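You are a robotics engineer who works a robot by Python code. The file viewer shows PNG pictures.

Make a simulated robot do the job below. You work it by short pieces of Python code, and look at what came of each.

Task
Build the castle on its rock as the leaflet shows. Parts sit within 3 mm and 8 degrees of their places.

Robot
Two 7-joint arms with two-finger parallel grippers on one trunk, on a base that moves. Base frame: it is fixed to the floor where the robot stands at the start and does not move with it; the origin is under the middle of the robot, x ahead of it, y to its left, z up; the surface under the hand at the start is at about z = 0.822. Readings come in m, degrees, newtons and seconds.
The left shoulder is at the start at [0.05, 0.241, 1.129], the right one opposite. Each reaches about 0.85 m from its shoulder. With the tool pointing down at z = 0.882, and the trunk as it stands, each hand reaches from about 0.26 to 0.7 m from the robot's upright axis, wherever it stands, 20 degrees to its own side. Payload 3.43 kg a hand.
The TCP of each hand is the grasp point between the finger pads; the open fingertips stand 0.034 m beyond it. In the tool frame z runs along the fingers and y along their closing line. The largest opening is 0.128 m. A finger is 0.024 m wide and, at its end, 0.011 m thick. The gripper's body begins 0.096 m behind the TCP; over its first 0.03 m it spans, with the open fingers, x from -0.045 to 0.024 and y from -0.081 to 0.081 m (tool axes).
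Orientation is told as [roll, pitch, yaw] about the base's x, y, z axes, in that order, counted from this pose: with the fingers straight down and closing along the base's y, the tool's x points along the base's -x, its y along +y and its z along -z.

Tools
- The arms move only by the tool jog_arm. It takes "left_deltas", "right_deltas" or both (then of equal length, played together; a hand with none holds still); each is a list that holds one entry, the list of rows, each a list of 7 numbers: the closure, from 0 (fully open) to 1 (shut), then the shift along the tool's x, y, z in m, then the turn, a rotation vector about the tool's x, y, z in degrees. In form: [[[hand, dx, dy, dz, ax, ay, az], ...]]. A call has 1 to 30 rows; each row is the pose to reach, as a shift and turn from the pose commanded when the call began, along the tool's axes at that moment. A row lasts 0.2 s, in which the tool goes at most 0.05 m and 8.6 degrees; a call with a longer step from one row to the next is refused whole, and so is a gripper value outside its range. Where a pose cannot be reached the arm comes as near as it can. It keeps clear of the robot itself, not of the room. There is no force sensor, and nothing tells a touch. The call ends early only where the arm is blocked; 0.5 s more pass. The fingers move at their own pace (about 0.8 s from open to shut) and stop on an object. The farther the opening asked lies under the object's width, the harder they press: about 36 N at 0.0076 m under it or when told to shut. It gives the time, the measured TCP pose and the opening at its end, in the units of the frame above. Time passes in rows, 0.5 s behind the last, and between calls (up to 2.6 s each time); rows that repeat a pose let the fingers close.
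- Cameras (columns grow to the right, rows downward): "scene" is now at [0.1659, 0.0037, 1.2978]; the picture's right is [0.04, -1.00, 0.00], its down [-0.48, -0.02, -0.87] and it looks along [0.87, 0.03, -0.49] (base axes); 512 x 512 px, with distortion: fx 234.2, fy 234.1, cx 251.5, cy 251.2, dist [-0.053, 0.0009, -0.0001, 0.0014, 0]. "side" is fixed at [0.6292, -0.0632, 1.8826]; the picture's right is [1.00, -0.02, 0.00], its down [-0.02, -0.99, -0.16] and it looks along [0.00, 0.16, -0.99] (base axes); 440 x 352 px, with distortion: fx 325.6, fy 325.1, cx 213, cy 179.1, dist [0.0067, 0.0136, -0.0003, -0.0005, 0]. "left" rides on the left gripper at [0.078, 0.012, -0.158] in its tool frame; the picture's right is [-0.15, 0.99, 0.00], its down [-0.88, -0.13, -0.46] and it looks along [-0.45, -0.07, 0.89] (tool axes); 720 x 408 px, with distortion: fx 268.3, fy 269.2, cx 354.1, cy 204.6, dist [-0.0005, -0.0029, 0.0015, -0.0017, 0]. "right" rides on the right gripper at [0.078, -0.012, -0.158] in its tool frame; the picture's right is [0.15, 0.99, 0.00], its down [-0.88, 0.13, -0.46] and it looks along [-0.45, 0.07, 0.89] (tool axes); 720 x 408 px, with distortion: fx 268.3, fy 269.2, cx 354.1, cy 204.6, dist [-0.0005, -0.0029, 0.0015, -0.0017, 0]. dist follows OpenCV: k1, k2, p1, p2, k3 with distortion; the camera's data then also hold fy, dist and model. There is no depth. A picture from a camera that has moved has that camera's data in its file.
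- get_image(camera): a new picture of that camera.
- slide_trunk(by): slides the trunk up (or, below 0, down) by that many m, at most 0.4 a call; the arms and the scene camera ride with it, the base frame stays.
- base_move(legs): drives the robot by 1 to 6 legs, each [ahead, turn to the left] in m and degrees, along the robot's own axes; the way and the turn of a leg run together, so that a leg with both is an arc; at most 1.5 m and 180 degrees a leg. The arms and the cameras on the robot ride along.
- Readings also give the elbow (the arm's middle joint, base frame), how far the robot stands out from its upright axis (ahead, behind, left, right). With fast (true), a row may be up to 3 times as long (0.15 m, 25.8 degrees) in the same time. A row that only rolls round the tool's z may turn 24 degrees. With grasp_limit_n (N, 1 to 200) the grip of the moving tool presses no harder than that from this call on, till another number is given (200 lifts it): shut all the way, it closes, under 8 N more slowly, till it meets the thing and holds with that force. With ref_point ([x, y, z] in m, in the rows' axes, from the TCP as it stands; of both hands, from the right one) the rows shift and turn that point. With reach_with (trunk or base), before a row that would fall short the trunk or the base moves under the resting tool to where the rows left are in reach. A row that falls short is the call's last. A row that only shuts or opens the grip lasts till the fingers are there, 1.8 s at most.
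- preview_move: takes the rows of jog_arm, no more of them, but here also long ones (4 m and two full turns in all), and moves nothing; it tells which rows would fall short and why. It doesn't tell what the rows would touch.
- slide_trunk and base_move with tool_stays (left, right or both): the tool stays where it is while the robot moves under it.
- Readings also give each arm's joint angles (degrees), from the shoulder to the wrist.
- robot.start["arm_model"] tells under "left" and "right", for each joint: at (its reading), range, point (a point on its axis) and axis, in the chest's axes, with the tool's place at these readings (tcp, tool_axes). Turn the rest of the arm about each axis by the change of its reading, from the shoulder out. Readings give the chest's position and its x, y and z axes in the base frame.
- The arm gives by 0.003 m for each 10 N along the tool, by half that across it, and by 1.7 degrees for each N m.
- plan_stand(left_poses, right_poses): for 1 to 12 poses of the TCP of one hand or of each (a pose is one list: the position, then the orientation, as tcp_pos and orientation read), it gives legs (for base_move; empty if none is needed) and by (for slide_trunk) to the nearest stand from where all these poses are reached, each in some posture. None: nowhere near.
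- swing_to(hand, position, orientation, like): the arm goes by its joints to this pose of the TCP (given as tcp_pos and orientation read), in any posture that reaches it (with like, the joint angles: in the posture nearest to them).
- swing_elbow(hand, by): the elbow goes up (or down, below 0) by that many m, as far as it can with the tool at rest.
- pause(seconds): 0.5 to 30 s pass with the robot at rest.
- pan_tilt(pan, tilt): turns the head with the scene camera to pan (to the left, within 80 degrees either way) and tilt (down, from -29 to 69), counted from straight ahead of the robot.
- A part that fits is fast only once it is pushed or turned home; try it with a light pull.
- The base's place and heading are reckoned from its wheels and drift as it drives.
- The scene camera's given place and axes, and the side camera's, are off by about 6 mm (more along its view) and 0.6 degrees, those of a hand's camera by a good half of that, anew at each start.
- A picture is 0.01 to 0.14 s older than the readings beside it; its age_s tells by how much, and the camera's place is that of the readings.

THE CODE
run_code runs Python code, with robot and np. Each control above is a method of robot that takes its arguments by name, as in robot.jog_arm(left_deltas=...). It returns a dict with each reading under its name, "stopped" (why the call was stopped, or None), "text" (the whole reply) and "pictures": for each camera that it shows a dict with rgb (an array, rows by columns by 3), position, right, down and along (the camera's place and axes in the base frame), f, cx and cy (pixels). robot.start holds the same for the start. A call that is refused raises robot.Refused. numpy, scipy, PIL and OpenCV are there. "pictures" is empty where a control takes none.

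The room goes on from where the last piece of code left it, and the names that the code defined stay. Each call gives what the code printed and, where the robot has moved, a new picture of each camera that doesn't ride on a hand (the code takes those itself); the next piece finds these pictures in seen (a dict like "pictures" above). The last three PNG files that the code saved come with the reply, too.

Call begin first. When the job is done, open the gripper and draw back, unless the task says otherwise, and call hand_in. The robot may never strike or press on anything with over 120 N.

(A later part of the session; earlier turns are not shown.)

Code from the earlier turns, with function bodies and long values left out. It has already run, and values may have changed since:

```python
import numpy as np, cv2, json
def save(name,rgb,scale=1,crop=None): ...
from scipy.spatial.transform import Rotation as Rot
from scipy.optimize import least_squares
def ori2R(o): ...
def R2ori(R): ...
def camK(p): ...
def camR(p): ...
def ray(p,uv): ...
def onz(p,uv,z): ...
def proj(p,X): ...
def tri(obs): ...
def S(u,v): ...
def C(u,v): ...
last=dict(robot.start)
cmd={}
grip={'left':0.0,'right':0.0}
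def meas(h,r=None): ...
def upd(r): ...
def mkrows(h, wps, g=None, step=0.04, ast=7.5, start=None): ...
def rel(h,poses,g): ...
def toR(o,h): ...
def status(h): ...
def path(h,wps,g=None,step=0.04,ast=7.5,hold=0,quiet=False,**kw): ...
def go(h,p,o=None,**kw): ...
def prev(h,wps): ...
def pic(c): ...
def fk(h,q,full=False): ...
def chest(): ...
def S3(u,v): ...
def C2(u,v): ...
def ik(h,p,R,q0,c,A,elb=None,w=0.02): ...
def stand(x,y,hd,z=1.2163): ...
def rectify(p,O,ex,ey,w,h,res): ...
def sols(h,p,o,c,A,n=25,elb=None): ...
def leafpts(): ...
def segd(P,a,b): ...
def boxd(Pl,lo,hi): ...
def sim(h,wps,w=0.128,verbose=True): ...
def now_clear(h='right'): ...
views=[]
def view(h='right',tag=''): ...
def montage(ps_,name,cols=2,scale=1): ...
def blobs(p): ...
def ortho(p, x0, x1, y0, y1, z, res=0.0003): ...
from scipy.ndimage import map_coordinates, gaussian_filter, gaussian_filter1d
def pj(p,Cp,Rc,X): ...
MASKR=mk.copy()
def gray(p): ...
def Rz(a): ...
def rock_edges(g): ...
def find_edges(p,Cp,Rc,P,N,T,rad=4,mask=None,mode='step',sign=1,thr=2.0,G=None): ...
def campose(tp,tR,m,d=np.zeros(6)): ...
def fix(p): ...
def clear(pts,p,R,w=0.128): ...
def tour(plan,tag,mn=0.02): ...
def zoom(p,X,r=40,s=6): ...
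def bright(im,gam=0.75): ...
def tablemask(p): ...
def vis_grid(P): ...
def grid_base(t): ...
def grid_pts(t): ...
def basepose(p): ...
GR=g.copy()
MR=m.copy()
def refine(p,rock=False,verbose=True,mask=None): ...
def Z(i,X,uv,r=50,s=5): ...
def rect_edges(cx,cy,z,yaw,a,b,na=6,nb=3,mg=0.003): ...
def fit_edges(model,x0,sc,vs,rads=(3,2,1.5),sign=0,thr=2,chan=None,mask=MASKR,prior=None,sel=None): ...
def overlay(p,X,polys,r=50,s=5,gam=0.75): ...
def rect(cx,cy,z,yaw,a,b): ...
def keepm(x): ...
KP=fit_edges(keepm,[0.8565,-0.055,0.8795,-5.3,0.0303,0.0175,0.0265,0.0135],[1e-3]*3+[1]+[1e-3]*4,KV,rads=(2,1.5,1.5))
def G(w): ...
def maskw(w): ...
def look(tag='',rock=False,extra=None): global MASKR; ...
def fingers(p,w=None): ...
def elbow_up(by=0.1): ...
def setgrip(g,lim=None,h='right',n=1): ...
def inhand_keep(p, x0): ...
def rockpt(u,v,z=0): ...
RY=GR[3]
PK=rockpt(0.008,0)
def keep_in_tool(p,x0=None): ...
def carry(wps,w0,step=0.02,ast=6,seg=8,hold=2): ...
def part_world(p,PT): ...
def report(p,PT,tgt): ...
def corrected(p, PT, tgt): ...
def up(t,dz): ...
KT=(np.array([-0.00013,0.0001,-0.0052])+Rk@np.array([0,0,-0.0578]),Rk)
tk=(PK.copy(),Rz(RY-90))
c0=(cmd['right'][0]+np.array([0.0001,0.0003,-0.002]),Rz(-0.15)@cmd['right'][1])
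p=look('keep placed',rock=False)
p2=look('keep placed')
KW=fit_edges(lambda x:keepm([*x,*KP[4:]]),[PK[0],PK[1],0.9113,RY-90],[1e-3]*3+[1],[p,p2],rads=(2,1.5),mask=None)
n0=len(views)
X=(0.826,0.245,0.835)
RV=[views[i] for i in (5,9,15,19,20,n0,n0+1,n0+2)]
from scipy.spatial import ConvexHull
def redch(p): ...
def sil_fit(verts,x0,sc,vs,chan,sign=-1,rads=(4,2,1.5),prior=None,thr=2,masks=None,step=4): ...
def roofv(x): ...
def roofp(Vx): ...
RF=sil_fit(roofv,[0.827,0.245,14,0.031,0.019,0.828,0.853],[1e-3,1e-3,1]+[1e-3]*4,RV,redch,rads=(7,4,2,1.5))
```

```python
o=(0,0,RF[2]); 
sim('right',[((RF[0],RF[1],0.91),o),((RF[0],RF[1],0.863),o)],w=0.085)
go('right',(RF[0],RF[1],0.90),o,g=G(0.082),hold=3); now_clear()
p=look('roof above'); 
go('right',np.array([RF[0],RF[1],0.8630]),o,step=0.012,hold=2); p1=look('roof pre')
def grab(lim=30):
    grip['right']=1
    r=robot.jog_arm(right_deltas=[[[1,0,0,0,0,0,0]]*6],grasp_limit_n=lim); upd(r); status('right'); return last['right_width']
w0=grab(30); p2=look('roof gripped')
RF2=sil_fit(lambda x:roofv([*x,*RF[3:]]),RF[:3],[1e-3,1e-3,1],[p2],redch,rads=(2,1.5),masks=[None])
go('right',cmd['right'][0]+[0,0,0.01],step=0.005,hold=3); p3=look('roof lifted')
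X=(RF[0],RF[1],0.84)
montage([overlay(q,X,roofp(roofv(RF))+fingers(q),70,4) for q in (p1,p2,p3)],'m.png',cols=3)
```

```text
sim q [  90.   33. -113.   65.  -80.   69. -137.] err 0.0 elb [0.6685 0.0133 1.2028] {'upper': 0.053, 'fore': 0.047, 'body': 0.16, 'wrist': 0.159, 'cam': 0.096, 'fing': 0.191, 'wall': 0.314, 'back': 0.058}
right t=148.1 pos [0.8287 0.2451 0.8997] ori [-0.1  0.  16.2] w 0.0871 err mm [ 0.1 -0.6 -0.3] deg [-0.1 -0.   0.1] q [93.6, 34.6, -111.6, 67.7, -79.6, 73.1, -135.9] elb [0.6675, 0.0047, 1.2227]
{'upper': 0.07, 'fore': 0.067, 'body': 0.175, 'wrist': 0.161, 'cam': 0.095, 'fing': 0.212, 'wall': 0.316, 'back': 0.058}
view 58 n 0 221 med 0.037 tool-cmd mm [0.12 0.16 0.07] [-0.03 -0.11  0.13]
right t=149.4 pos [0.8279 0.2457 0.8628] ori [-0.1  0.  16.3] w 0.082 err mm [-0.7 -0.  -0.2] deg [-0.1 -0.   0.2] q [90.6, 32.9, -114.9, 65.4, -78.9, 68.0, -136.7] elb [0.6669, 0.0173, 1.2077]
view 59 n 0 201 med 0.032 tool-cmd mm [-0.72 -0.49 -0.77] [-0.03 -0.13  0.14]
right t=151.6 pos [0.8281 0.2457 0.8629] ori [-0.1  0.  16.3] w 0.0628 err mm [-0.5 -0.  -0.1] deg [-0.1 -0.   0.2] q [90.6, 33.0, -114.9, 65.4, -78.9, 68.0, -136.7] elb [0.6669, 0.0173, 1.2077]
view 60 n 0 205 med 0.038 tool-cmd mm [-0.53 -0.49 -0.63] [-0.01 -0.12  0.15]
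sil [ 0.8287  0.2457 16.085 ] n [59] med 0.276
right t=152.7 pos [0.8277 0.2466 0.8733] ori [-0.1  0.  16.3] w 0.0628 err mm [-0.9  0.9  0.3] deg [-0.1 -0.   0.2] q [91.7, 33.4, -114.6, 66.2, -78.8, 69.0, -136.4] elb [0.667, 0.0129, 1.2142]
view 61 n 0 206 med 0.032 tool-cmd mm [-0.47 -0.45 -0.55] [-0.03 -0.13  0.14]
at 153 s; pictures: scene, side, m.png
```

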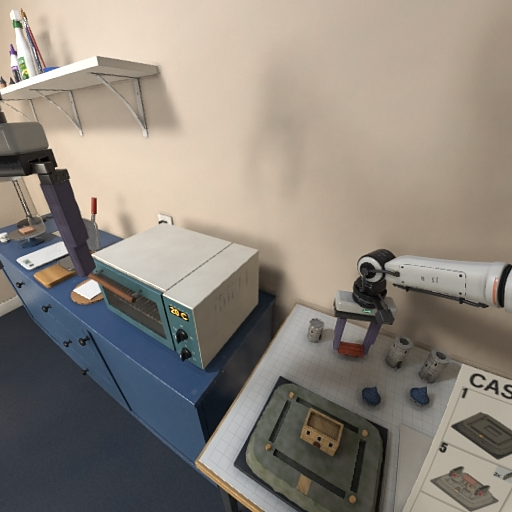

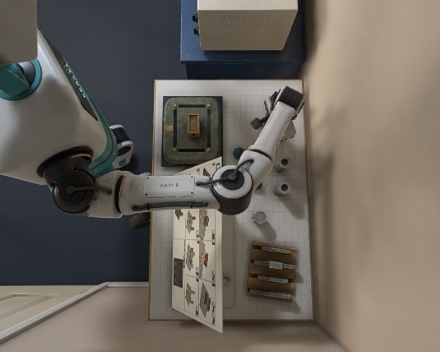

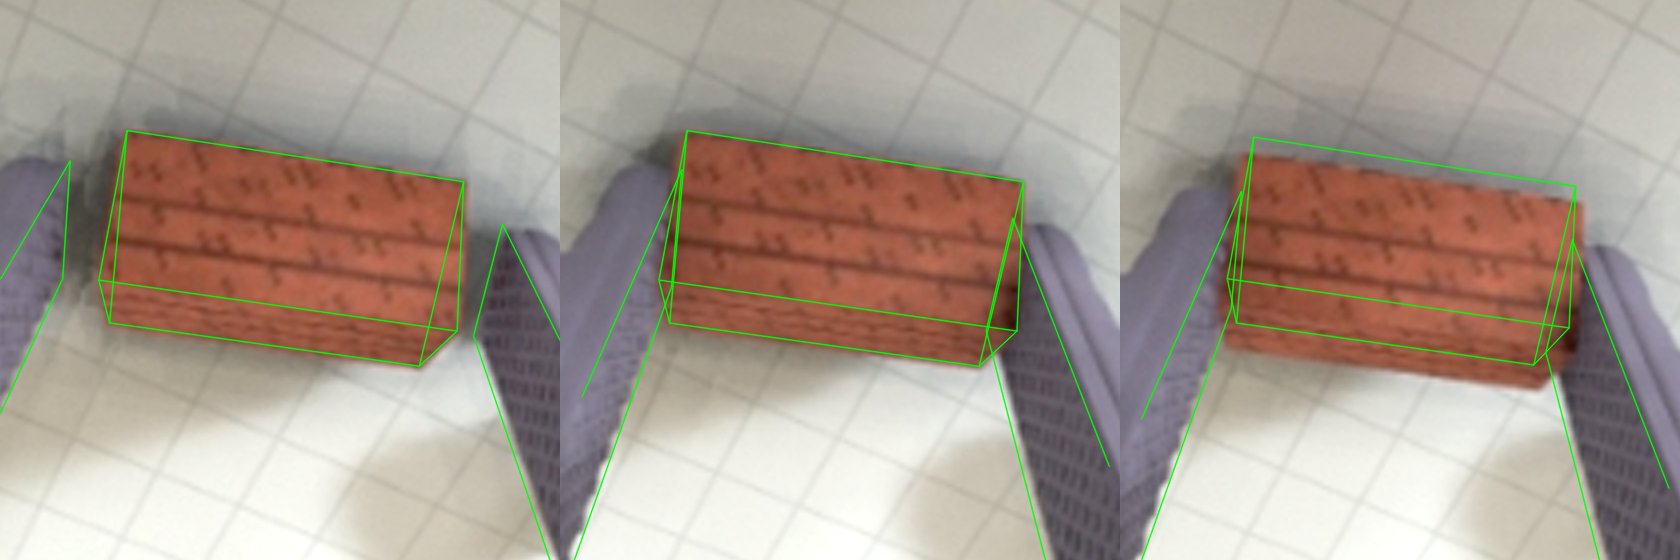

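```python
tp,tR=p2['tool']; RT=(tR.T@(np.array([RF2[0],RF2[1],RF[5]])-tp),tR.T@Rz(RF2[2])); print(RT[0]*1e3)
def roof_in_tool(p):
    tp,tR=p['tool']; V0=roofv([0,0,0,RF[3],RF[4],0,RF[6]-RF[5]])
    return sil_fit(lambda x:V0@(tR@RT[1]@Rot.from_rotvec(x[3:],degrees=True).as_matrix()).T+tp+tR@(RT[0]+x[:3]),np.zeros(6),[1e-3]*3+[1]*3,[p],redch,rads=(2,1.5),masks=[None],prior=[2e-3,2e-3,5e-4,.5,2,.5])
roof_in_tool(p2); roof_in_tool(p3)
tk=(np.array([KW[0],KW[1],0.9117]),Rz(KW[3]+90))
wps=[((RF[0],RF[1],0.92),o),((0.78,0.26,0.985),(0,0,10)),((tk[0][0],tk[0][1],0.985),(0,0,KW[3]+90)),((tk[0][0],tk[0][1],0.962),(0,0,KW[3]+90))]
m_,e=sim('right',wps,w=0.064)
if m_>0.025 and e<1e-3:
    ok=carry(wps,w0); now_clear()
    p=look('roof over keep'); roof_in_tool(p); report(p,RT,tk)
    save('r.png',overlay(p,tk[0],[rect(*KW,*KP[4:6])],90,5))
```

```text
[-0.6541  0.2569 34.6599]
sil [ 0.0006 -0.0003 -0.0019 -0.9866 -0.9584  0.0067] n [60] med 0.103
sil [ 0.0006 -0.0002 -0.0018 -1.0249 -0.7482  0.0655] n [60] med 0.097
sim q [ 110.   37. -115.  122.  -83.   71.  -68.] err 0.0 elb [ 0.6561 -0.0109  1.2917] {'upper': 0.073, 'fore': 0.067, 'body': 0.063, 'wrist': 0.113, 'cam': 0.087, 'fing': 0.095, 'wall': 0.279, 'back': 0.058}
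right t=158.4 pos [0.5729 0.2624 0.9621] ori [-0.4  0.2 -1.4] w 0.0628 err mm [-1.8 -0.6  0.1] deg [-0.4  0.2 -0. ] q [108.3, 36.7, -113.0, 122.3, -83.2, 72.7, -67.7] elb [0.659, -0.011, 1.2881]
{'upper': 0.13, 'fore': 0.102, 'body': 0.067, 'wrist': 0.115, 'cam': 0.152, 'fing': 0.095, 'wall': 0.299, 'back': 0.321}
view 62 n 0 68 med 0.075 tool-cmd mm [-1.5  -0.26  0.44] [-0.24  0.24 -0.03]
sil [ 0.001  -0.0004 -0.0033 -1.7261  0.042  -0.2367] n [53] med 0.166
   part-target mm [-0.98 -0.17 16.08] deg [-0.2   0.36 -0.17]
at 158 s; pictures: scene, side, r.png
```

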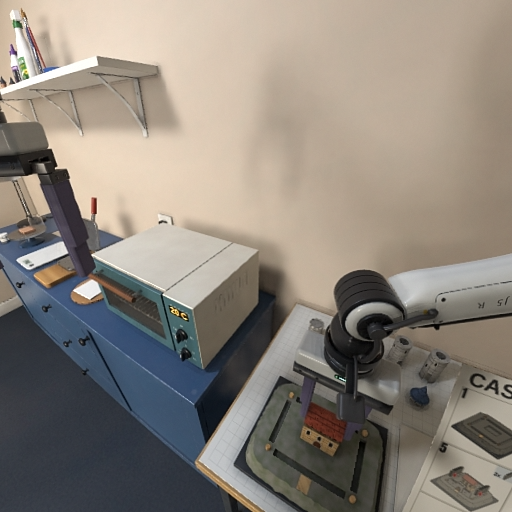

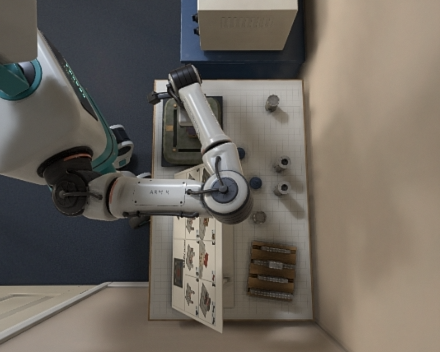

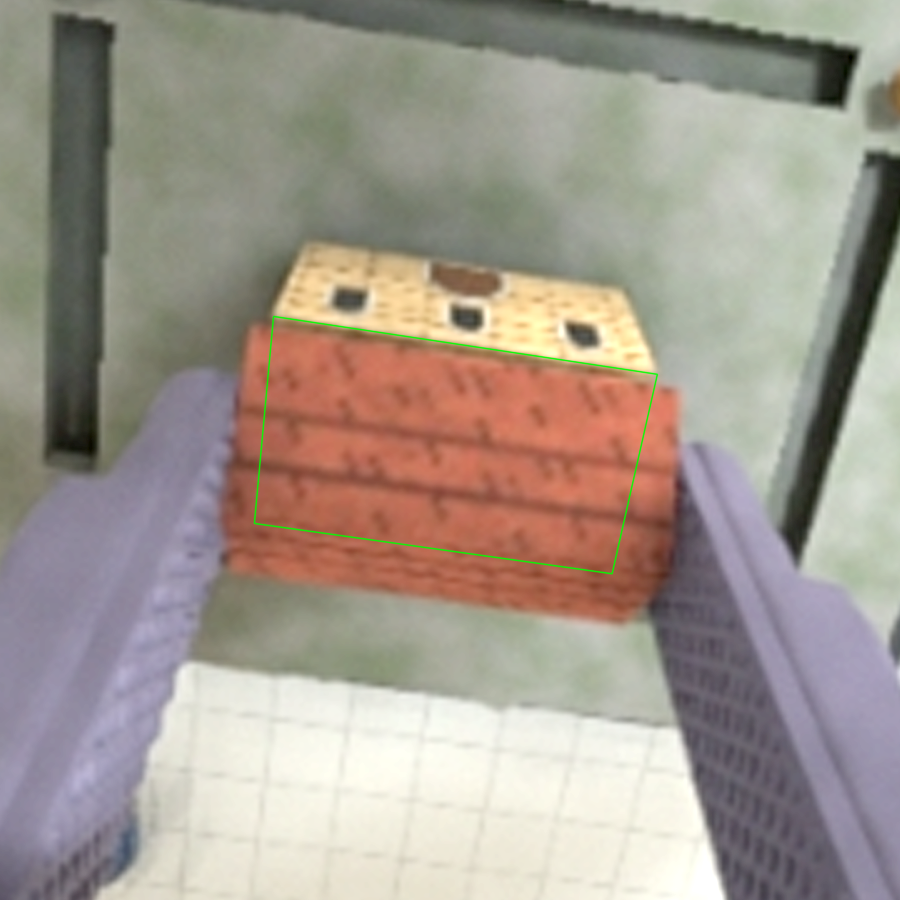

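```python
def hullmask(p,Ps,dil=5):
    fix(p); mk=np.zeros((408,720),np.uint8)
    for P in Ps:
        if (((P-p['C'])@p['R'].T)[:,2]<0.01).any(): continue
        cv2.fillConvexPoly(mk,cv2.convexHull(np.clip(pj(p,p['C'],p['R'],P),-2000,2000).astype(np.int32)),1)
    return cv2.dilate(mk,np.ones((2*dil+1,2*dil+1),np.uint8)) if dil>0 else (cv2.erode(mk,np.ones((-2*dil+1,-2*dil+1),np.uint8)) if dil<0 else mk)
def box(cx,cy,z0,z1,yaw,a,b): return np.r_[rect(cx,cy,z0,yaw,a,b),rect(cx,cy,z1,yaw,a,b)]
built=[box(KW[0],KW[1],GR[2],0.912,KW[3],0.031,0.018)]+[box(*rockpt(u,v)[:2],GR[2],GR[2]+0.013,RY,0.005,0.005) for u in(-.055,.055) for v in(-.075,.075)]
held=None  # vertices in tool frame
def look2(tag=''):
    global MASKR
    p=view(tag=tag); MASKR=maskw(p['w']); p['mask']=MASKR; fix(p); tp,tR=basepose(p)
    ex=hullmask(p,built+([held@tR.T+tp] if held is not None else []))
    refine(p,True,mask=ex); return p
def shift(pa,pb,Vt,er=-3):
    tp,tR=pa['tool']; mk=hullmask(pa,[Vt@tR.T+tp],er)
    def hp(p): 
        g_=np.log(p['rgb'].astype(np.float32).mean(2)+5); return (cv2.GaussianBlur(g_,(0,0),0.7)-cv2.GaussianBlur(g_,(0,0),2.5))
    A_,B_=hp(pa),hp(pb); W=np.eye(2,3,dtype=np.float32)
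    try:
        cc,W=cv2.findTransformECC(B_,A_,W,cv2.MOTION_TRANSLATION,(3,50,1e-5),mk,1); print('   in-hand shift px',-W[:,2],'cc',round(cc,2))
    except Exception as e_: print('   ecc failed')
held=roofv([0,0,0,RF[3],RF[4],0,RF[6]-RF[5]])@RT[1].T+RT[0]
shift(p2,p3,held); shift(p2,p,held)
for dz in (0.011,0.009):
    c_=corrected(p,RT,up(tk,dz)); go('right',*c_,hold=2,quiet=True); p=look2('roof'); report(p,RT,tk)
```

```text
in-hand shift px [-0.0227 -0.0112] cc 0.99
   in-hand shift px [0.0184 0.0044] cc 0.98
view 63 n 62 64 med 0.104 tool-cmd mm [-0.51  0.74 -0.15] [-0.16  0.22 -0.2 ]
   part-target mm [ 1.01  1.05 10.41] deg [ 0.08 -0.03 -0.17]
view 64 n 62 62 med 0.089 tool-cmd mm [0.13 0.37 0.16] [-0.1   0.21  0.13]
   part-target mm [ 0.64 -0.32  9.31] deg [ 0.07 -0.01  0.33]
at 160 s; pictures: scene, side
```

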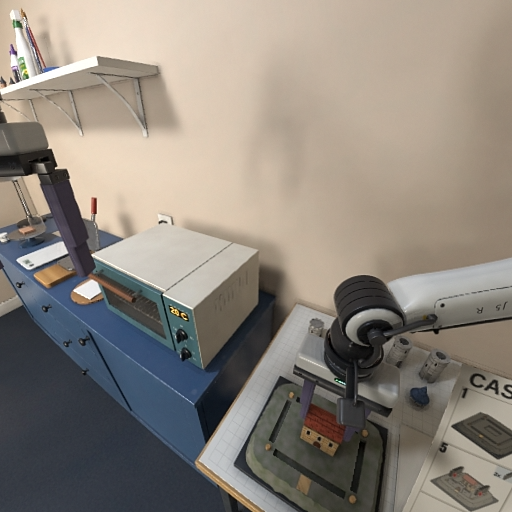

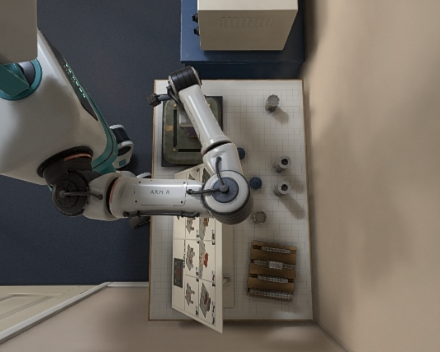

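```python
def nudge(p,PT,tgt,dz,gain=0.5,zc=None):
    X,R=part_world(p,PT); e=tgt[0]-X; rv=Rot.from_matrix(tgt[1]@R.T).as_rotvec()*gain
    dR=Rot.from_rotvec(rv).as_matrix(); cp,cR=p['cmd']
    ref=cp+cR@PT[0]+np.array([e[0]*gain,e[1]*gain,0]); ref[2]=tgt[0][2]+dz
    cR=dR@cR; return ref-cR@PT[0],cR
def lower(PT,tgt,dzs,gain=0.0,stop=0.0012,ref=None):
    global p
    for dz in dzs:
        go('right',*nudge(p,PT,tgt,dz,gain),hold=1,quiet=True,step=0.01); p=look2(); print(' dz',dz*1e3,'w',last['right_width']); report(p,PT,tgt)
        if ref is not None: shift(ref,p,held)
        if p['tool'][0][2]-p['cmd'][0][2]>stop: print('contact'); return False
    return True
lower(RT,tk,[0.008,0.0075],gain=0.5)
lower(RT,tk,[0.004,0.002,0,-0.002],ref=p2)
save('r.png',overlay(p,tk[0],[],70,6))
```

```text
view 65 n 60 56 med 0.108 tool-cmd mm [ 0.43  0.11 -0.46] [-0.05  0.2   0.29]
 dz 8.0 w 0.0628
   part-target mm [ 0.62 -0.39  7.54] deg [ 0.08 -0.01  0.32]
view 66 n 59 56 med 0.117 tool-cmd mm [ 0.67 -0.03 -0.17] [-0.02  0.17 -0.06]
 dz 7.5 w 0.0628
   part-target mm [ 0.58 -0.33  7.33] deg [ 0.07 -0.04 -0.19]
view 67 n 61 55 med 0.087 tool-cmd mm [ 0.79 -0.05 -0.09] [-0.03  0.2  -0.07]
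 dz 4.0 w 0.0628
   part-target mm [ 0.68 -0.35  3.91] deg [ 0.06 -0.01 -0.2 ]
   in-hand shift px [0.022  0.0203] cc 0.98
view 68 n 59 55 med 0.099 tool-cmd mm [ 0.87 -0.12 -0.44] [-0.02  0.17 -0.05]
 dz 2.0 w 0.0628
   part-target mm [ 0.77 -0.42  1.56] deg [ 0.07 -0.04 -0.18]
   in-hand shift px [-0.0072  0.0267] cc 0.97
view 69 n 58 54 med 0.093 tool-cmd mm [ 0.85 -0.16  0.06] [-0.01  0.17 -0.03]
 dz 0.0 w 0.0628
   part-target mm [ 0.75 -0.45  0.06] deg [ 0.08 -0.04 -0.15]
   in-hand shift px [-0.0053  0.0186] cc 0.98
view 70 n 57 55 med 0.094 tool-cmd mm [0.55 0.48 1.97] [-0.03  0.16 -0.04]
 dz -2.0 w 0.0628
   part-target mm [ 0.46  0.18 -0.03] deg [ 0.06 -0.05 -0.16]
   in-hand shift px [-0.0393  0.028 ] cc 0.97
contact
at 163 s; pictures: scene, side, r.png
```

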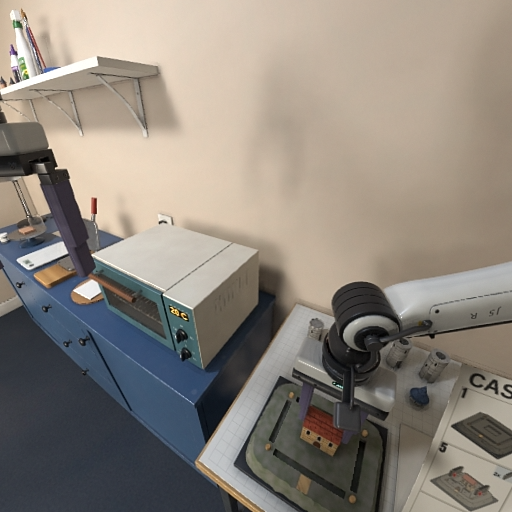

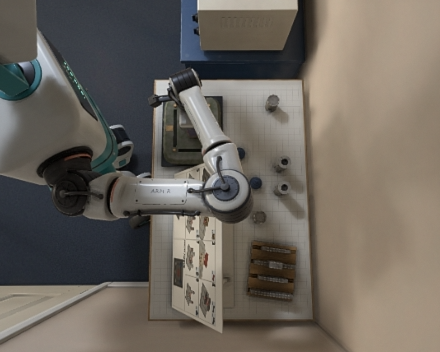

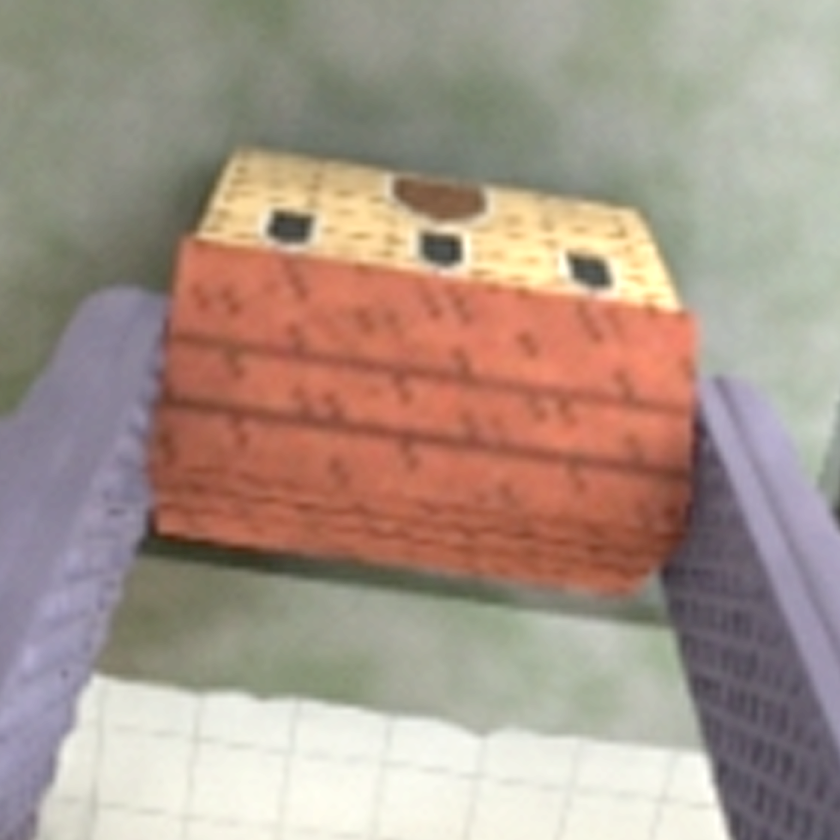

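```python
go('right',*nudge(p,RT,tk,-0.0005,0),hold=1,quiet=True)
setgrip(G(0.085),n=2); held=None
go('right',cmd['right'][0]+[0,0,0.06],step=0.02,hold=2)
built.append(roofv([KW[0],KW[1],KW[3]+90,RF[3],RF[4],0.9117,0.935]))
p=look2('roof placed')
save('r.png',overlay(p,tk[0],roofp(built[-1]),70,5))
WV=[views[i] for i in (20,23,24,25,26,28)]
montage([bright(ortho(fix(q),0.73,0.89,-0.30,-0.11,0.865,0.0004)) for q in WV],'m.png',cols=3)
```

```text
right t=164.4 pos [0.5734 0.2622 0.9457] ori [ 0.1 -0.1 -1.4] w 0.0848 err mm [-0.5 -0.3 -0.2] deg [ 0.1  0.2 -0.1] q [106.4, 36.4, -114.3, 122.5, -86.5, 71.1, -66.5] elb [0.6553, -0.0049, 1.2769]
right t=165.5 pos [0.5739 0.2631 1.0077] ori [ 0.1 -0.2 -1.4] w 0.0848 err mm [0.  0.6 1.8] deg [ 0.1  0.1 -0.1] q [112.9, 37.8, -109.3, 122.6, -77.4, 76.6, -69.0] elb [0.6515, -0.0197, 1.3093]
view 71 n 72 118 med 0.105 tool-cmd mm [-0.08  0.43  1.11] [ 0.03  0.12 -0.08]
at 166 s; pictures: scene, side, r.png, m.png
```

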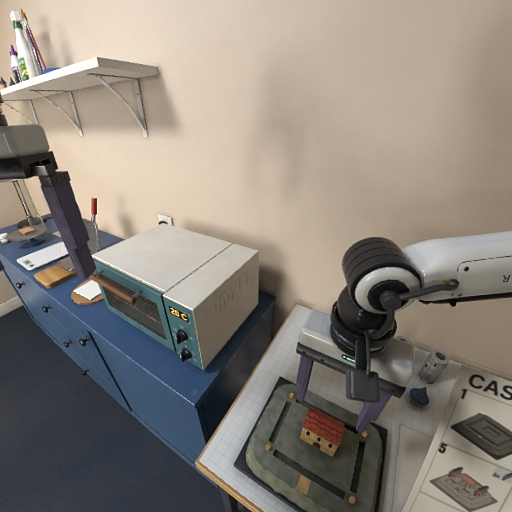

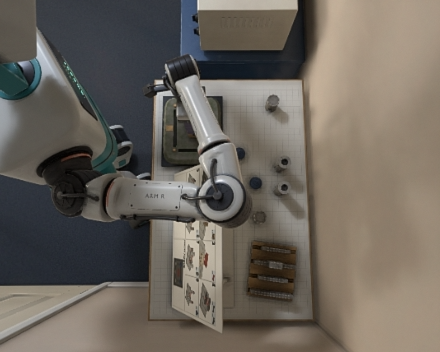

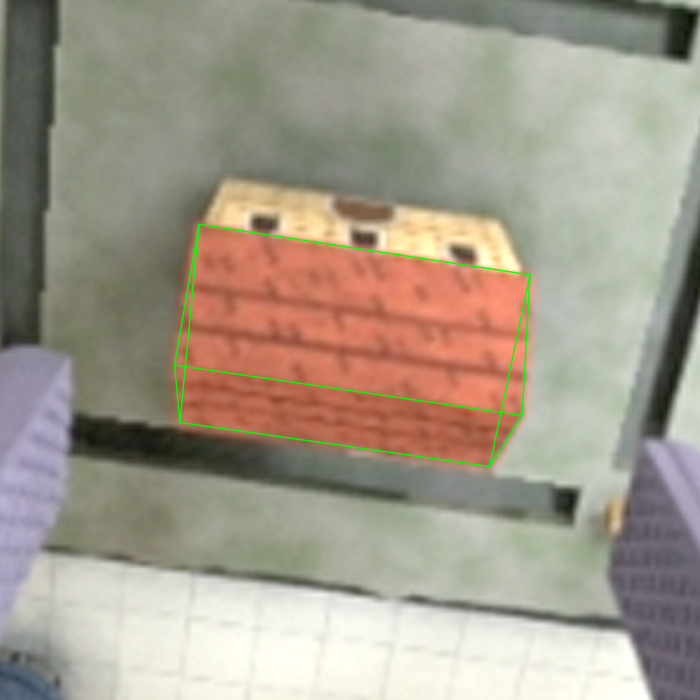

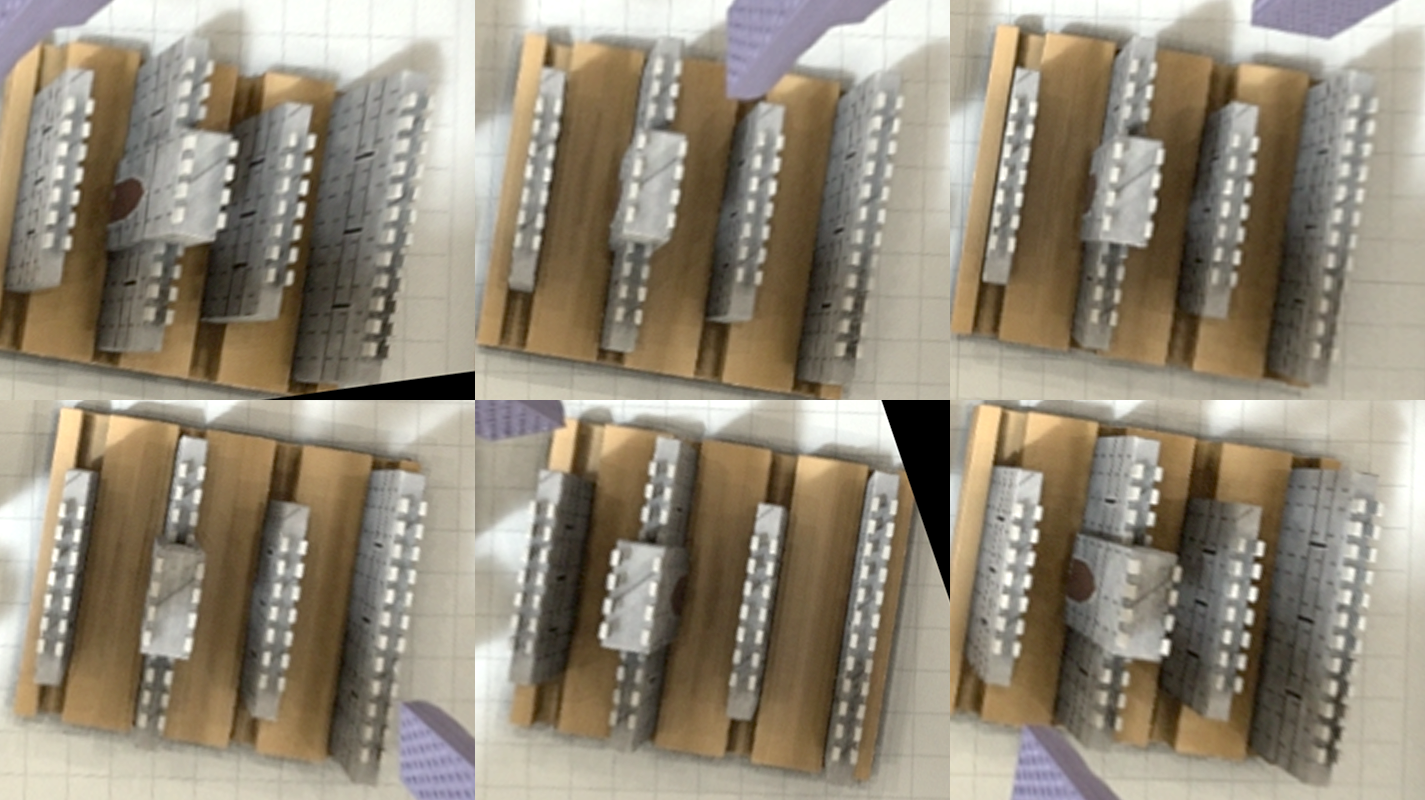

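```python
def px2w(u,v): return np.array([0.89-v*0.0004,-0.11-u*0.0004])
ends={'s1':((82,470-400),(48,684-400)),'gate':((193,438-400),(147,748-400)),'s2':((772-475,504-400),(741-475,719-400)),'back':((885-475,473-400),(836-475,783-400))}
W0={}
for k,(a,b) in ends.items():
    a,b=px2w(*a),px2w(*b); d=a-b; W0[k]=[*(a+b)/2,0.865,np.degrees(np.arctan2(d[1],d[0])),np.linalg.norm(d)/2,0.005]; print(k,np.array(W0[k]))
def chroma(p):
    im=p['rgb'].astype(float); return gaussian_filter(100*(im[...,0]-im[...,2])/(im.mean(2)+20),0.5)
def walltop(x):
    cx,cy,z,yaw,L,T_=x; P=[];N=[];T=[]
    for s in(-1,1):
        for t_ in(-0.001,0,0.001): P.append((s*L,t_,0));N.append((s,0,0));T.append((0,1,0))
        for s2 in(-1,1):
            for t_ in (0.003,0.005): P.append((s*(L-t_),s2*T_,0));N.append((0,s2,0));T.append((1,0,0))
    R=Rz(yaw); return np.array(P)@R.T+np.array([cx,cy,z]),np.array(N,float)@R.T,np.array(T,float)@R.T
def farside(p,E): return ((E[0]-p['C'])*E[1]).sum(1)>0.002
WV=[views[i] for i in (20,22,23,24,25,26,27,28)]
WP={}
for k in W0:
    WP[k]=fit_edges(walltop,W0[k],[1e-3]*3+[1,1e-3,1e-3],WV,rads=(2,1.5,1.5),mask=maskw(0.128),chan=chroma if k in('s1','s2') else None,sel=farside,thr=2)
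montage([np.vstack([overlay(q,WP[k][:3],[rect(*WP[k])],75,3) for q in (views[23],views[25],views[26])]) for k in WP],'m.png',cols=4)
```

```text
s1 [ 0.8192 -0.136   0.865  -9.0276  0.0433  0.005 ]
gate [ 0.8128 -0.178   0.865  -8.4404  0.0627  0.005 ]
s2 [ 0.8054 -0.2226  0.865  -8.2047  0.0434  0.005 ]
back [ 0.7988 -0.2642  0.865  -8.9821  0.0628  0.005 ]
fit [ 0.8192 -0.1351  0.8669 -9.0131  0.0433  0.0051] n [6, 7, 7, 10, 7, 10, 10, 10] med 0.111
fit [ 0.8124 -0.1784  0.867  -8.8756  0.0626  0.0047] n [6, 8, 7, 10, 8, 10, 4, 6] med 0.179
fit [ 0.8056 -0.2219  0.8669 -9.0441  0.0432  0.0052] n [7, 7, 4, 10, 7, 10, 0, 10] med 0.079
fit [ 0.7985 -0.2644  0.8671 -9.0683  0.0626  0.0053] n [5, 0, 7, 7, 10, 10, 0, 9] med 0.125
at 166 s; pictures: m.png
```

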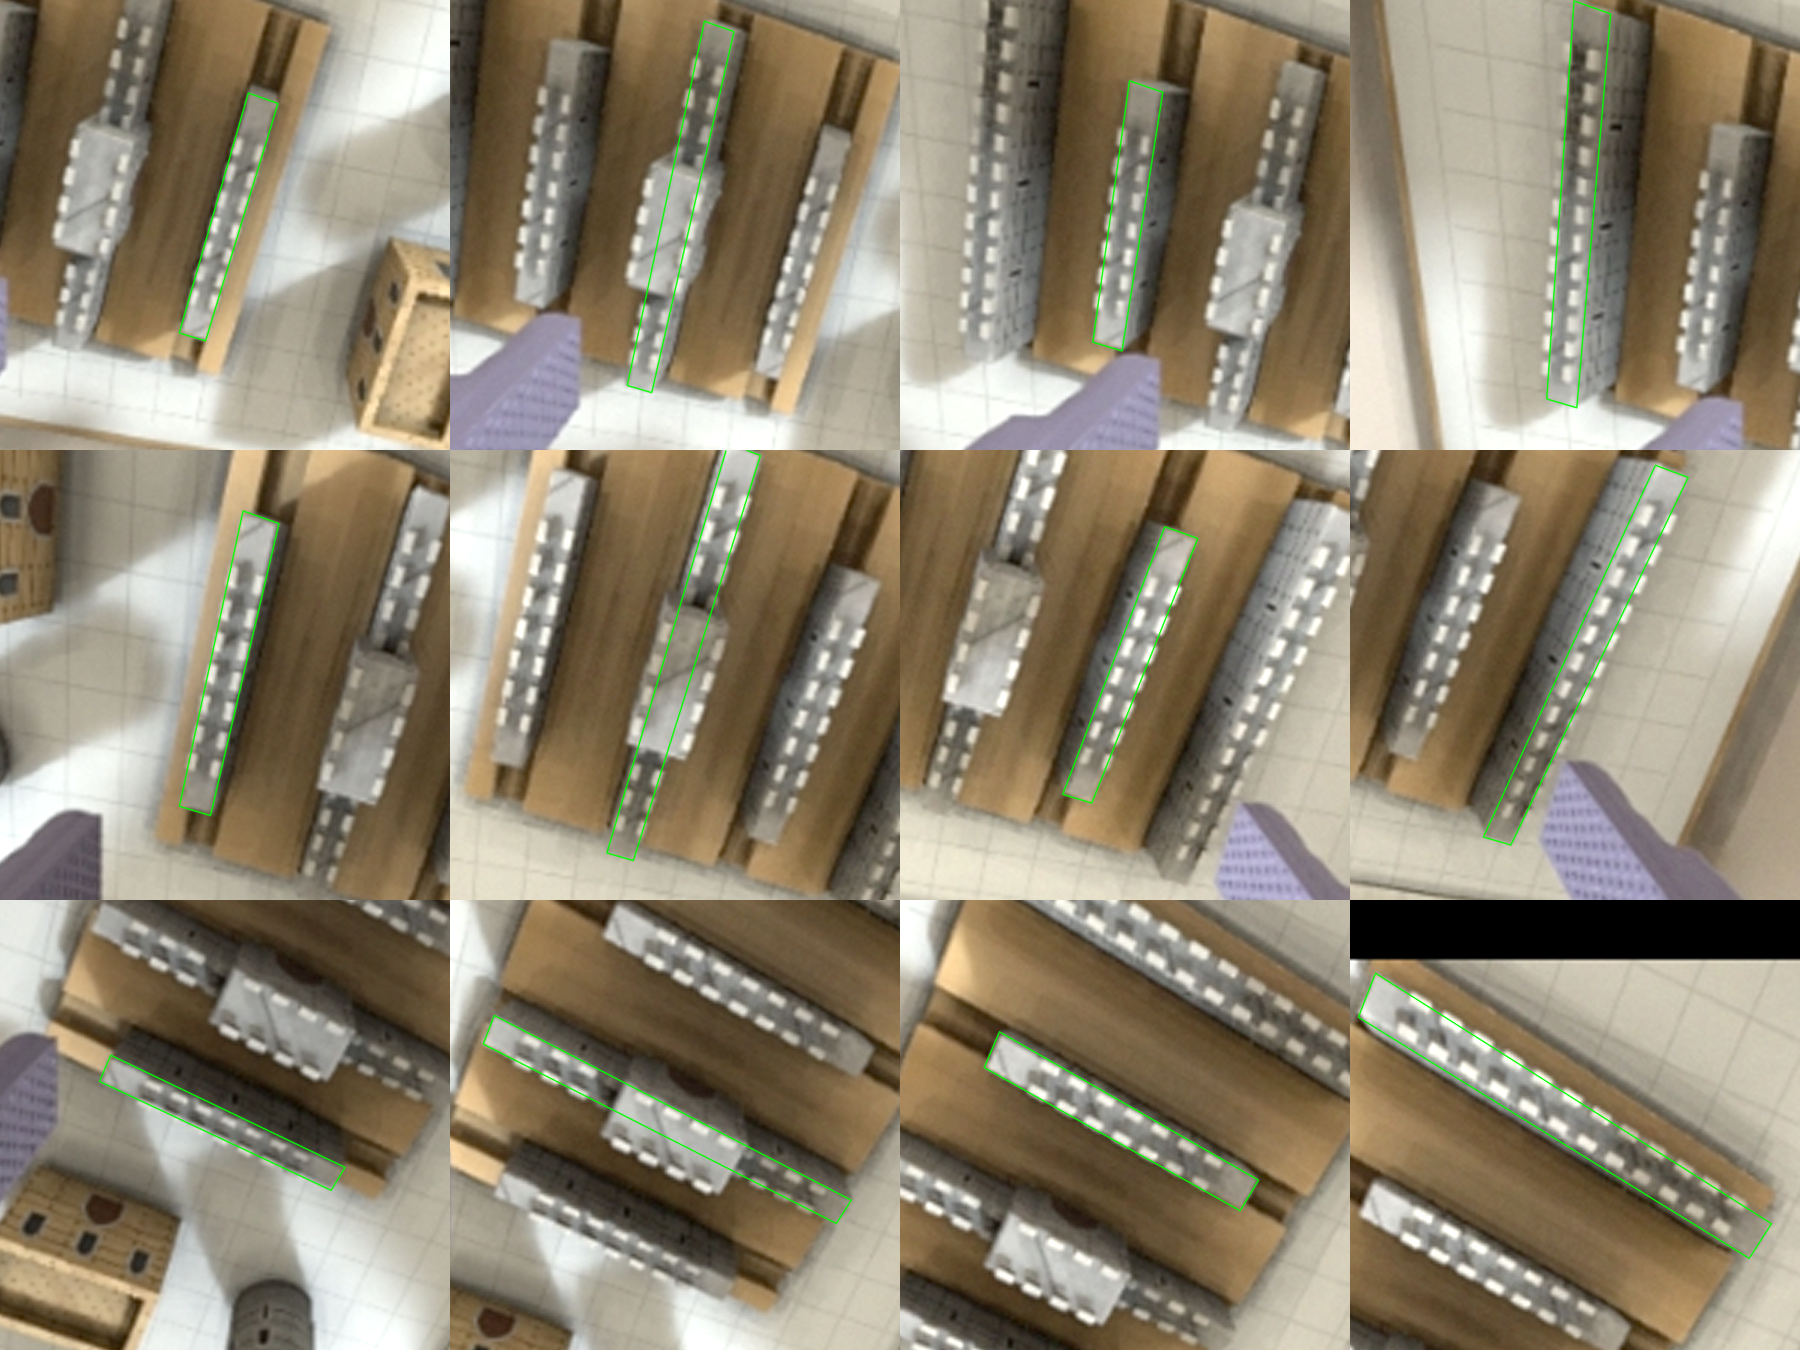

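```python
Cp,Rc=campose(np.zeros(3),np.eye(3),MR); q=dict(views[32],position=Cp,right=Rc[0],down=Rc[1],along=Rc[2])
def onx(uv,x):
    o,d=ray(q,uv); return o+d*(x-o[0])/d[0]
for uv in [(683,345),(738,345),(678,380),(741,385),(664,382),(757,402),(645,455),(778,462),(630,545),(797,565)]: print(uv,onx((uv[0]/2,uv[1]/2),0.012)*1000)
for uv in [(160,620),(280,512),(1130,610),(1226,728),(162,640)]: print('rail',uv,onx((uv[0]/2,uv[1]/2),0.024)*1000)
F=lambda i:fix(views[i])
print('rack corner',tri([(F(24),(313,55)),(F(23),(1096-720,479-408)),(F(25),(1008-720,166))]))
save('r.png',bright(zoom(views[19],(0.82,-0.125,0.835),60,8)))
sim('right',[((0.70,0.26,1.0),(0,0,-60)),((0.80,0.20,1.0),(0,0,-90)),((0.80,-0.10,0.99),(0,0,-140)),((0.7985,-0.2648,0.96),(0,0,-189)),((0.7985,-0.2648,0.882),(0,0,-189))],w=0.03)
```

```text
(683, 345) [ 12.     -10.0786  20.3549]
(738, 345) [12.      9.9151 28.6237]
(678, 380) [ 12.     -10.208   -9.9186]
(741, 385) [12.      9.1851 -7.0458]
(664, 382) [ 12.     -14.2223 -12.7488]
(757, 402) [ 12.      13.3709 -17.5643]
(645, 455) [ 12.     -15.3934 -53.6307]
(778, 462) [ 12.      15.993  -49.0881]
(630, 545) [ 12.     -14.7927 -83.5614]
(797, 565) [ 12.      15.5651 -83.5917]
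rail (160, 620) [  24.      -61.4839 -116.9976]
rail (280, 512) [ 24.     -61.7229 -98.647 ]
rail (1130, 610) [ 24.      63.1134 -98.1582]
rail (1226, 728) [  24.       62.0764 -116.7333]
rail (162, 640) [  24.      -59.3268 -119.2678]
rack corner (array([ 0.7523, -0.1098,  0.8346]), array([0.0015, 0.001 , 0.0018]))
sim q [ 119.   94. -135.   67.  -85.   74.   11.] err 0.0 elb [ 0.5086 -0.2541  1.1975] {'upper': 0.112, 'fore': 0.013, 'body': 0.051, 'wrist': 0.103, 'cam': 0.126, 'fing': 0.107, 'wall': 0.024, 'back': 0.034}
at 166 s; pictures: r.png
```

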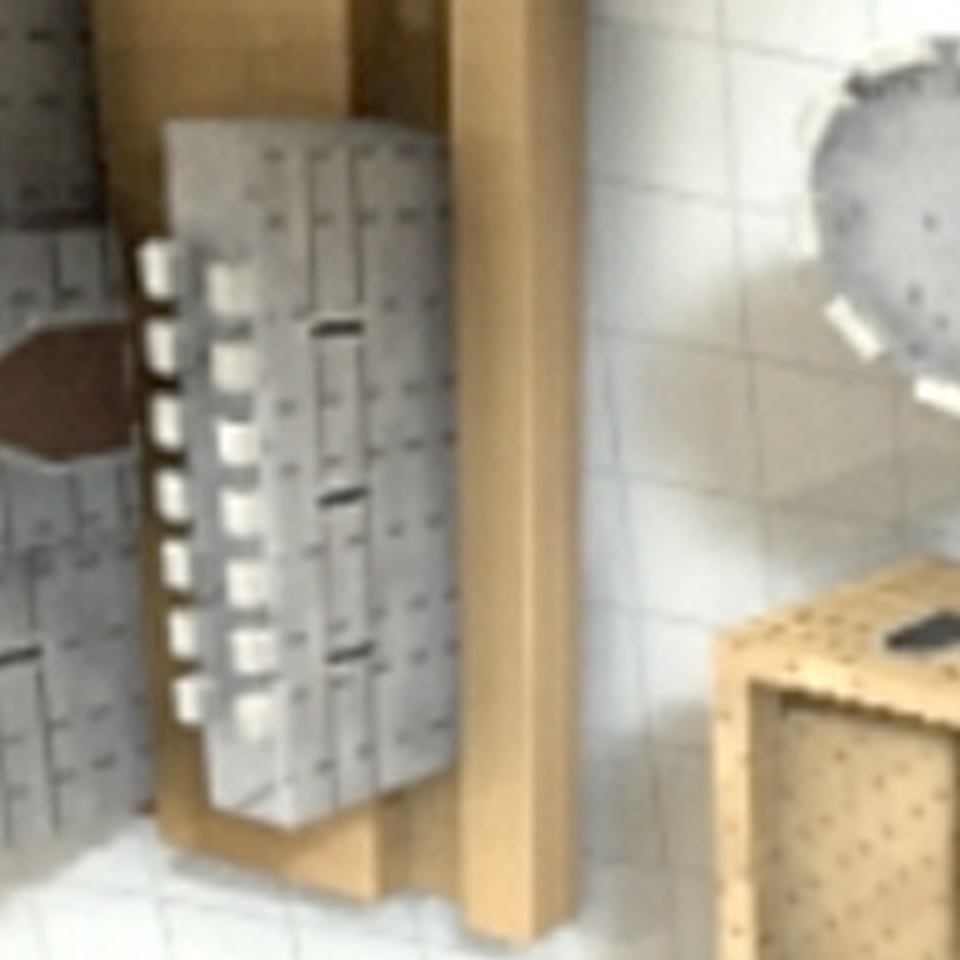

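```python
B=WP['back']
path('right',[((0.70,0.26,1.0),(0,0,-60)),((0.80,0.20,1.0),(0,0,-90)),((0.80,-0.05,0.99),(0,0,-130))],g=G(0.028),hold=1); now_clear()
elbow_up(0.05)
sim('right',[((0.795,-0.20,0.98),(0,0,-189))],w=0.03)
go('right',(0.795,-0.20,0.98),(0,0,-189),step=0.025,hold=1); now_clear()
sim('right',[((B[0],B[1],0.95),(0,0,-189)),((B[0],B[1],0.884),(0,0,-189))],w=0.03)
c,A=chest()
for el in (1.2,1.22,1.25,1.3):
    q_,e,pts=ik('right',(B[0],B[1],0.884),ori2R((0,0,-189)),np.array(last['right_joint angles']),c,A,elb=el,w=0.2); print(np.round(q_),e,pts[3],clear(pts,np.array((B[0],B[1],0.884)),ori2R((0,0,-189)))['fore'])
```

```text
right t=170.0 pos [ 0.7989 -0.0502  0.9899] ori [  -0.1   -0.2 -130. ] w 0.0278 err mm [-1.1 -0.2 -0.1] deg [-0.1  0.2 -0. ] q [120.3, 82.6, -121.7, 93.4, -86.3, 88.3, -11.0] elb [0.5558, -0.224, 1.2344]
{'upper': 0.111, 'fore': 0.086, 'body': 0.054, 'wrist': 0.104, 'cam': 0.141, 'fing': 0.113, 'wall': 0.088, 'back': 0.051}
right t=170.9 pos [ 0.7993 -0.0501  0.99  ] ori [  -0.1   -0.3 -130. ] w 0.0278 err mm [-0.7 -0.1  0. ] deg [-0.2  0.3 -0. ] q [131.0, 81.3, -134.6, 93.3, -84.5, 86.0, -11.2] elb [0.5566, -0.223, 1.2465]
{'upper': 0.121, 'fore': 0.093, 'body': 0.054, 'wrist': 0.105, 'cam': 0.142, 'fing': 0.114, 'wall': 0.088, 'back': 0.05}
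sim q [ 135.   98. -129.   82.  -96.   95.   24.] err 0.0 elb [ 0.5011 -0.2579  1.1895] {'upper': 0.114, 'fore': 0.057, 'body': 0.058, 'wrist': 0.103, 'cam': 0.149, 'fing': 0.116, 'wall': 0.052, 'back': 0.036}
right t=173.2 pos [ 0.795  -0.1988  0.9808] ori [  0.2   0.1 171. ] w 0.0278 err mm [0.  1.2 0.8] deg [-0.2 -0.1 -0. ] q [130.5, 97.3, -125.4, 82.1, -95.7, 94.1, 24.5] elb [0.502, -0.2603, 1.1957]
{'upper': 0.121, 'fore': 0.062, 'body': 0.09, 'wrist': 0.11, 'cam': 0.175, 'fing': 0.131, 'wall': 0.05, 'back': 0.04}
sim q [ 124.   94. -141.   67.  -85.   74.   11.] err 0.0 elb [ 0.5096 -0.2551  1.2029] {'upper': 0.117, 'fore': 0.016, 'body': 0.092, 'wrist': 0.103, 'cam': 0.175, 'fing': 0.134, 'wall': 0.024, 'back': 0.037}
[ 129.   95. -145.   67.  -86.   74.   11.] 4.148801397029223e-08 [ 0.5087 -0.2554  1.2   ] 0.014648813071840357
[ 65.  93. -87.  67. -80.  70.  11.] 2.6305367321291587e-07 [ 0.5151 -0.2526  1.22  ] 0.024193836271037474
[ -8.  97. -26.  67. -68.  63.   8.] 4.856539691007721e-07 [ 0.5282 -0.243   1.25  ] 0.03838817074093965
[-34. 112. -24.  67. -37.  50.  -3.] 2.872605946470916e-07 [ 0.5659 -0.2016  1.3   ] 0.06206354150443299
at 173 s; pictures: scene, side
```

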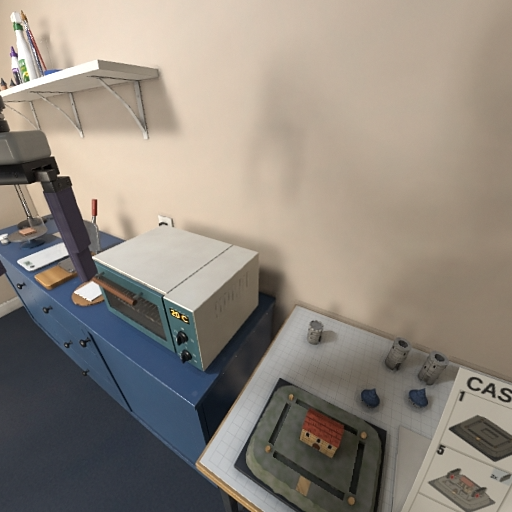

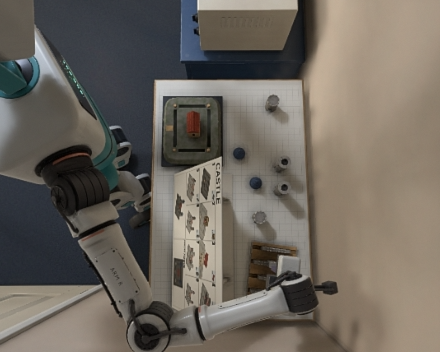

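```python
o=(0,0,-189.0)
go('right',(B[0],B[1]-0.0004,0.935),o,step=0.02,hold=2); now_clear()
elbow_up(0.02)
p=look('back wall')
B2=fit_edges(walltop,B,[1e-3]*3+[1,1e-3,1e-3],[views[i] for i in (20,23,24,25,26,28)]+[p],rads=(1.5,1.5),mask=None,sel=farside,thr=2)
save('r.png',overlay(p,B[:3],[rect(*B)]+fingers(p),110,5))
```

```text
right t=174.9 pos [ 0.7991 -0.2647  0.9365] ori [  0.2   0.  171. ] w 0.0278 err mm [0.6 0.1 1.5] deg [-0.2  0.  -0. ] q [124.3, 97.2, -128.4, 69.6, -92.6, 84.5, 12.2] elb [0.4982, -0.2595, 1.2009]
{'upper': 0.124, 'fore': 0.041, 'body': 0.099, 'wrist': 0.104, 'cam': 0.179, 'fing': 0.148, 'wall': 0.024, 'back': 0.036}
right t=176.5 pos [ 0.7968 -0.2647  0.9354] ori [  0.3   0.  171. ] w 0.0278 err mm [-1.7  0.1  0.4] deg [-0.3  0.  -0. ] q [112.4, 96.5, -118.5, 69.8, -90.5, 83.4, 12.3] elb [0.499, -0.2625, 1.2062]
{'upper': 0.127, 'fore': 0.042, 'body': 0.097, 'wrist': 0.101, 'cam': 0.176, 'fing': 0.146, 'wall': 0.024, 'back': 0.038}
view 72 n 0 114 med 0.074 tool-cmd mm [-0.69  0.65 -0.86] [-0.27 -0.12  0.04]
fit [ 0.7986 -0.2646  0.8668 -8.9996  0.0626  0.0053] n [5, 7, 7, 10, 9, 10, 7] med 0.206
at 176 s; pictures: scene, side, r.png
```

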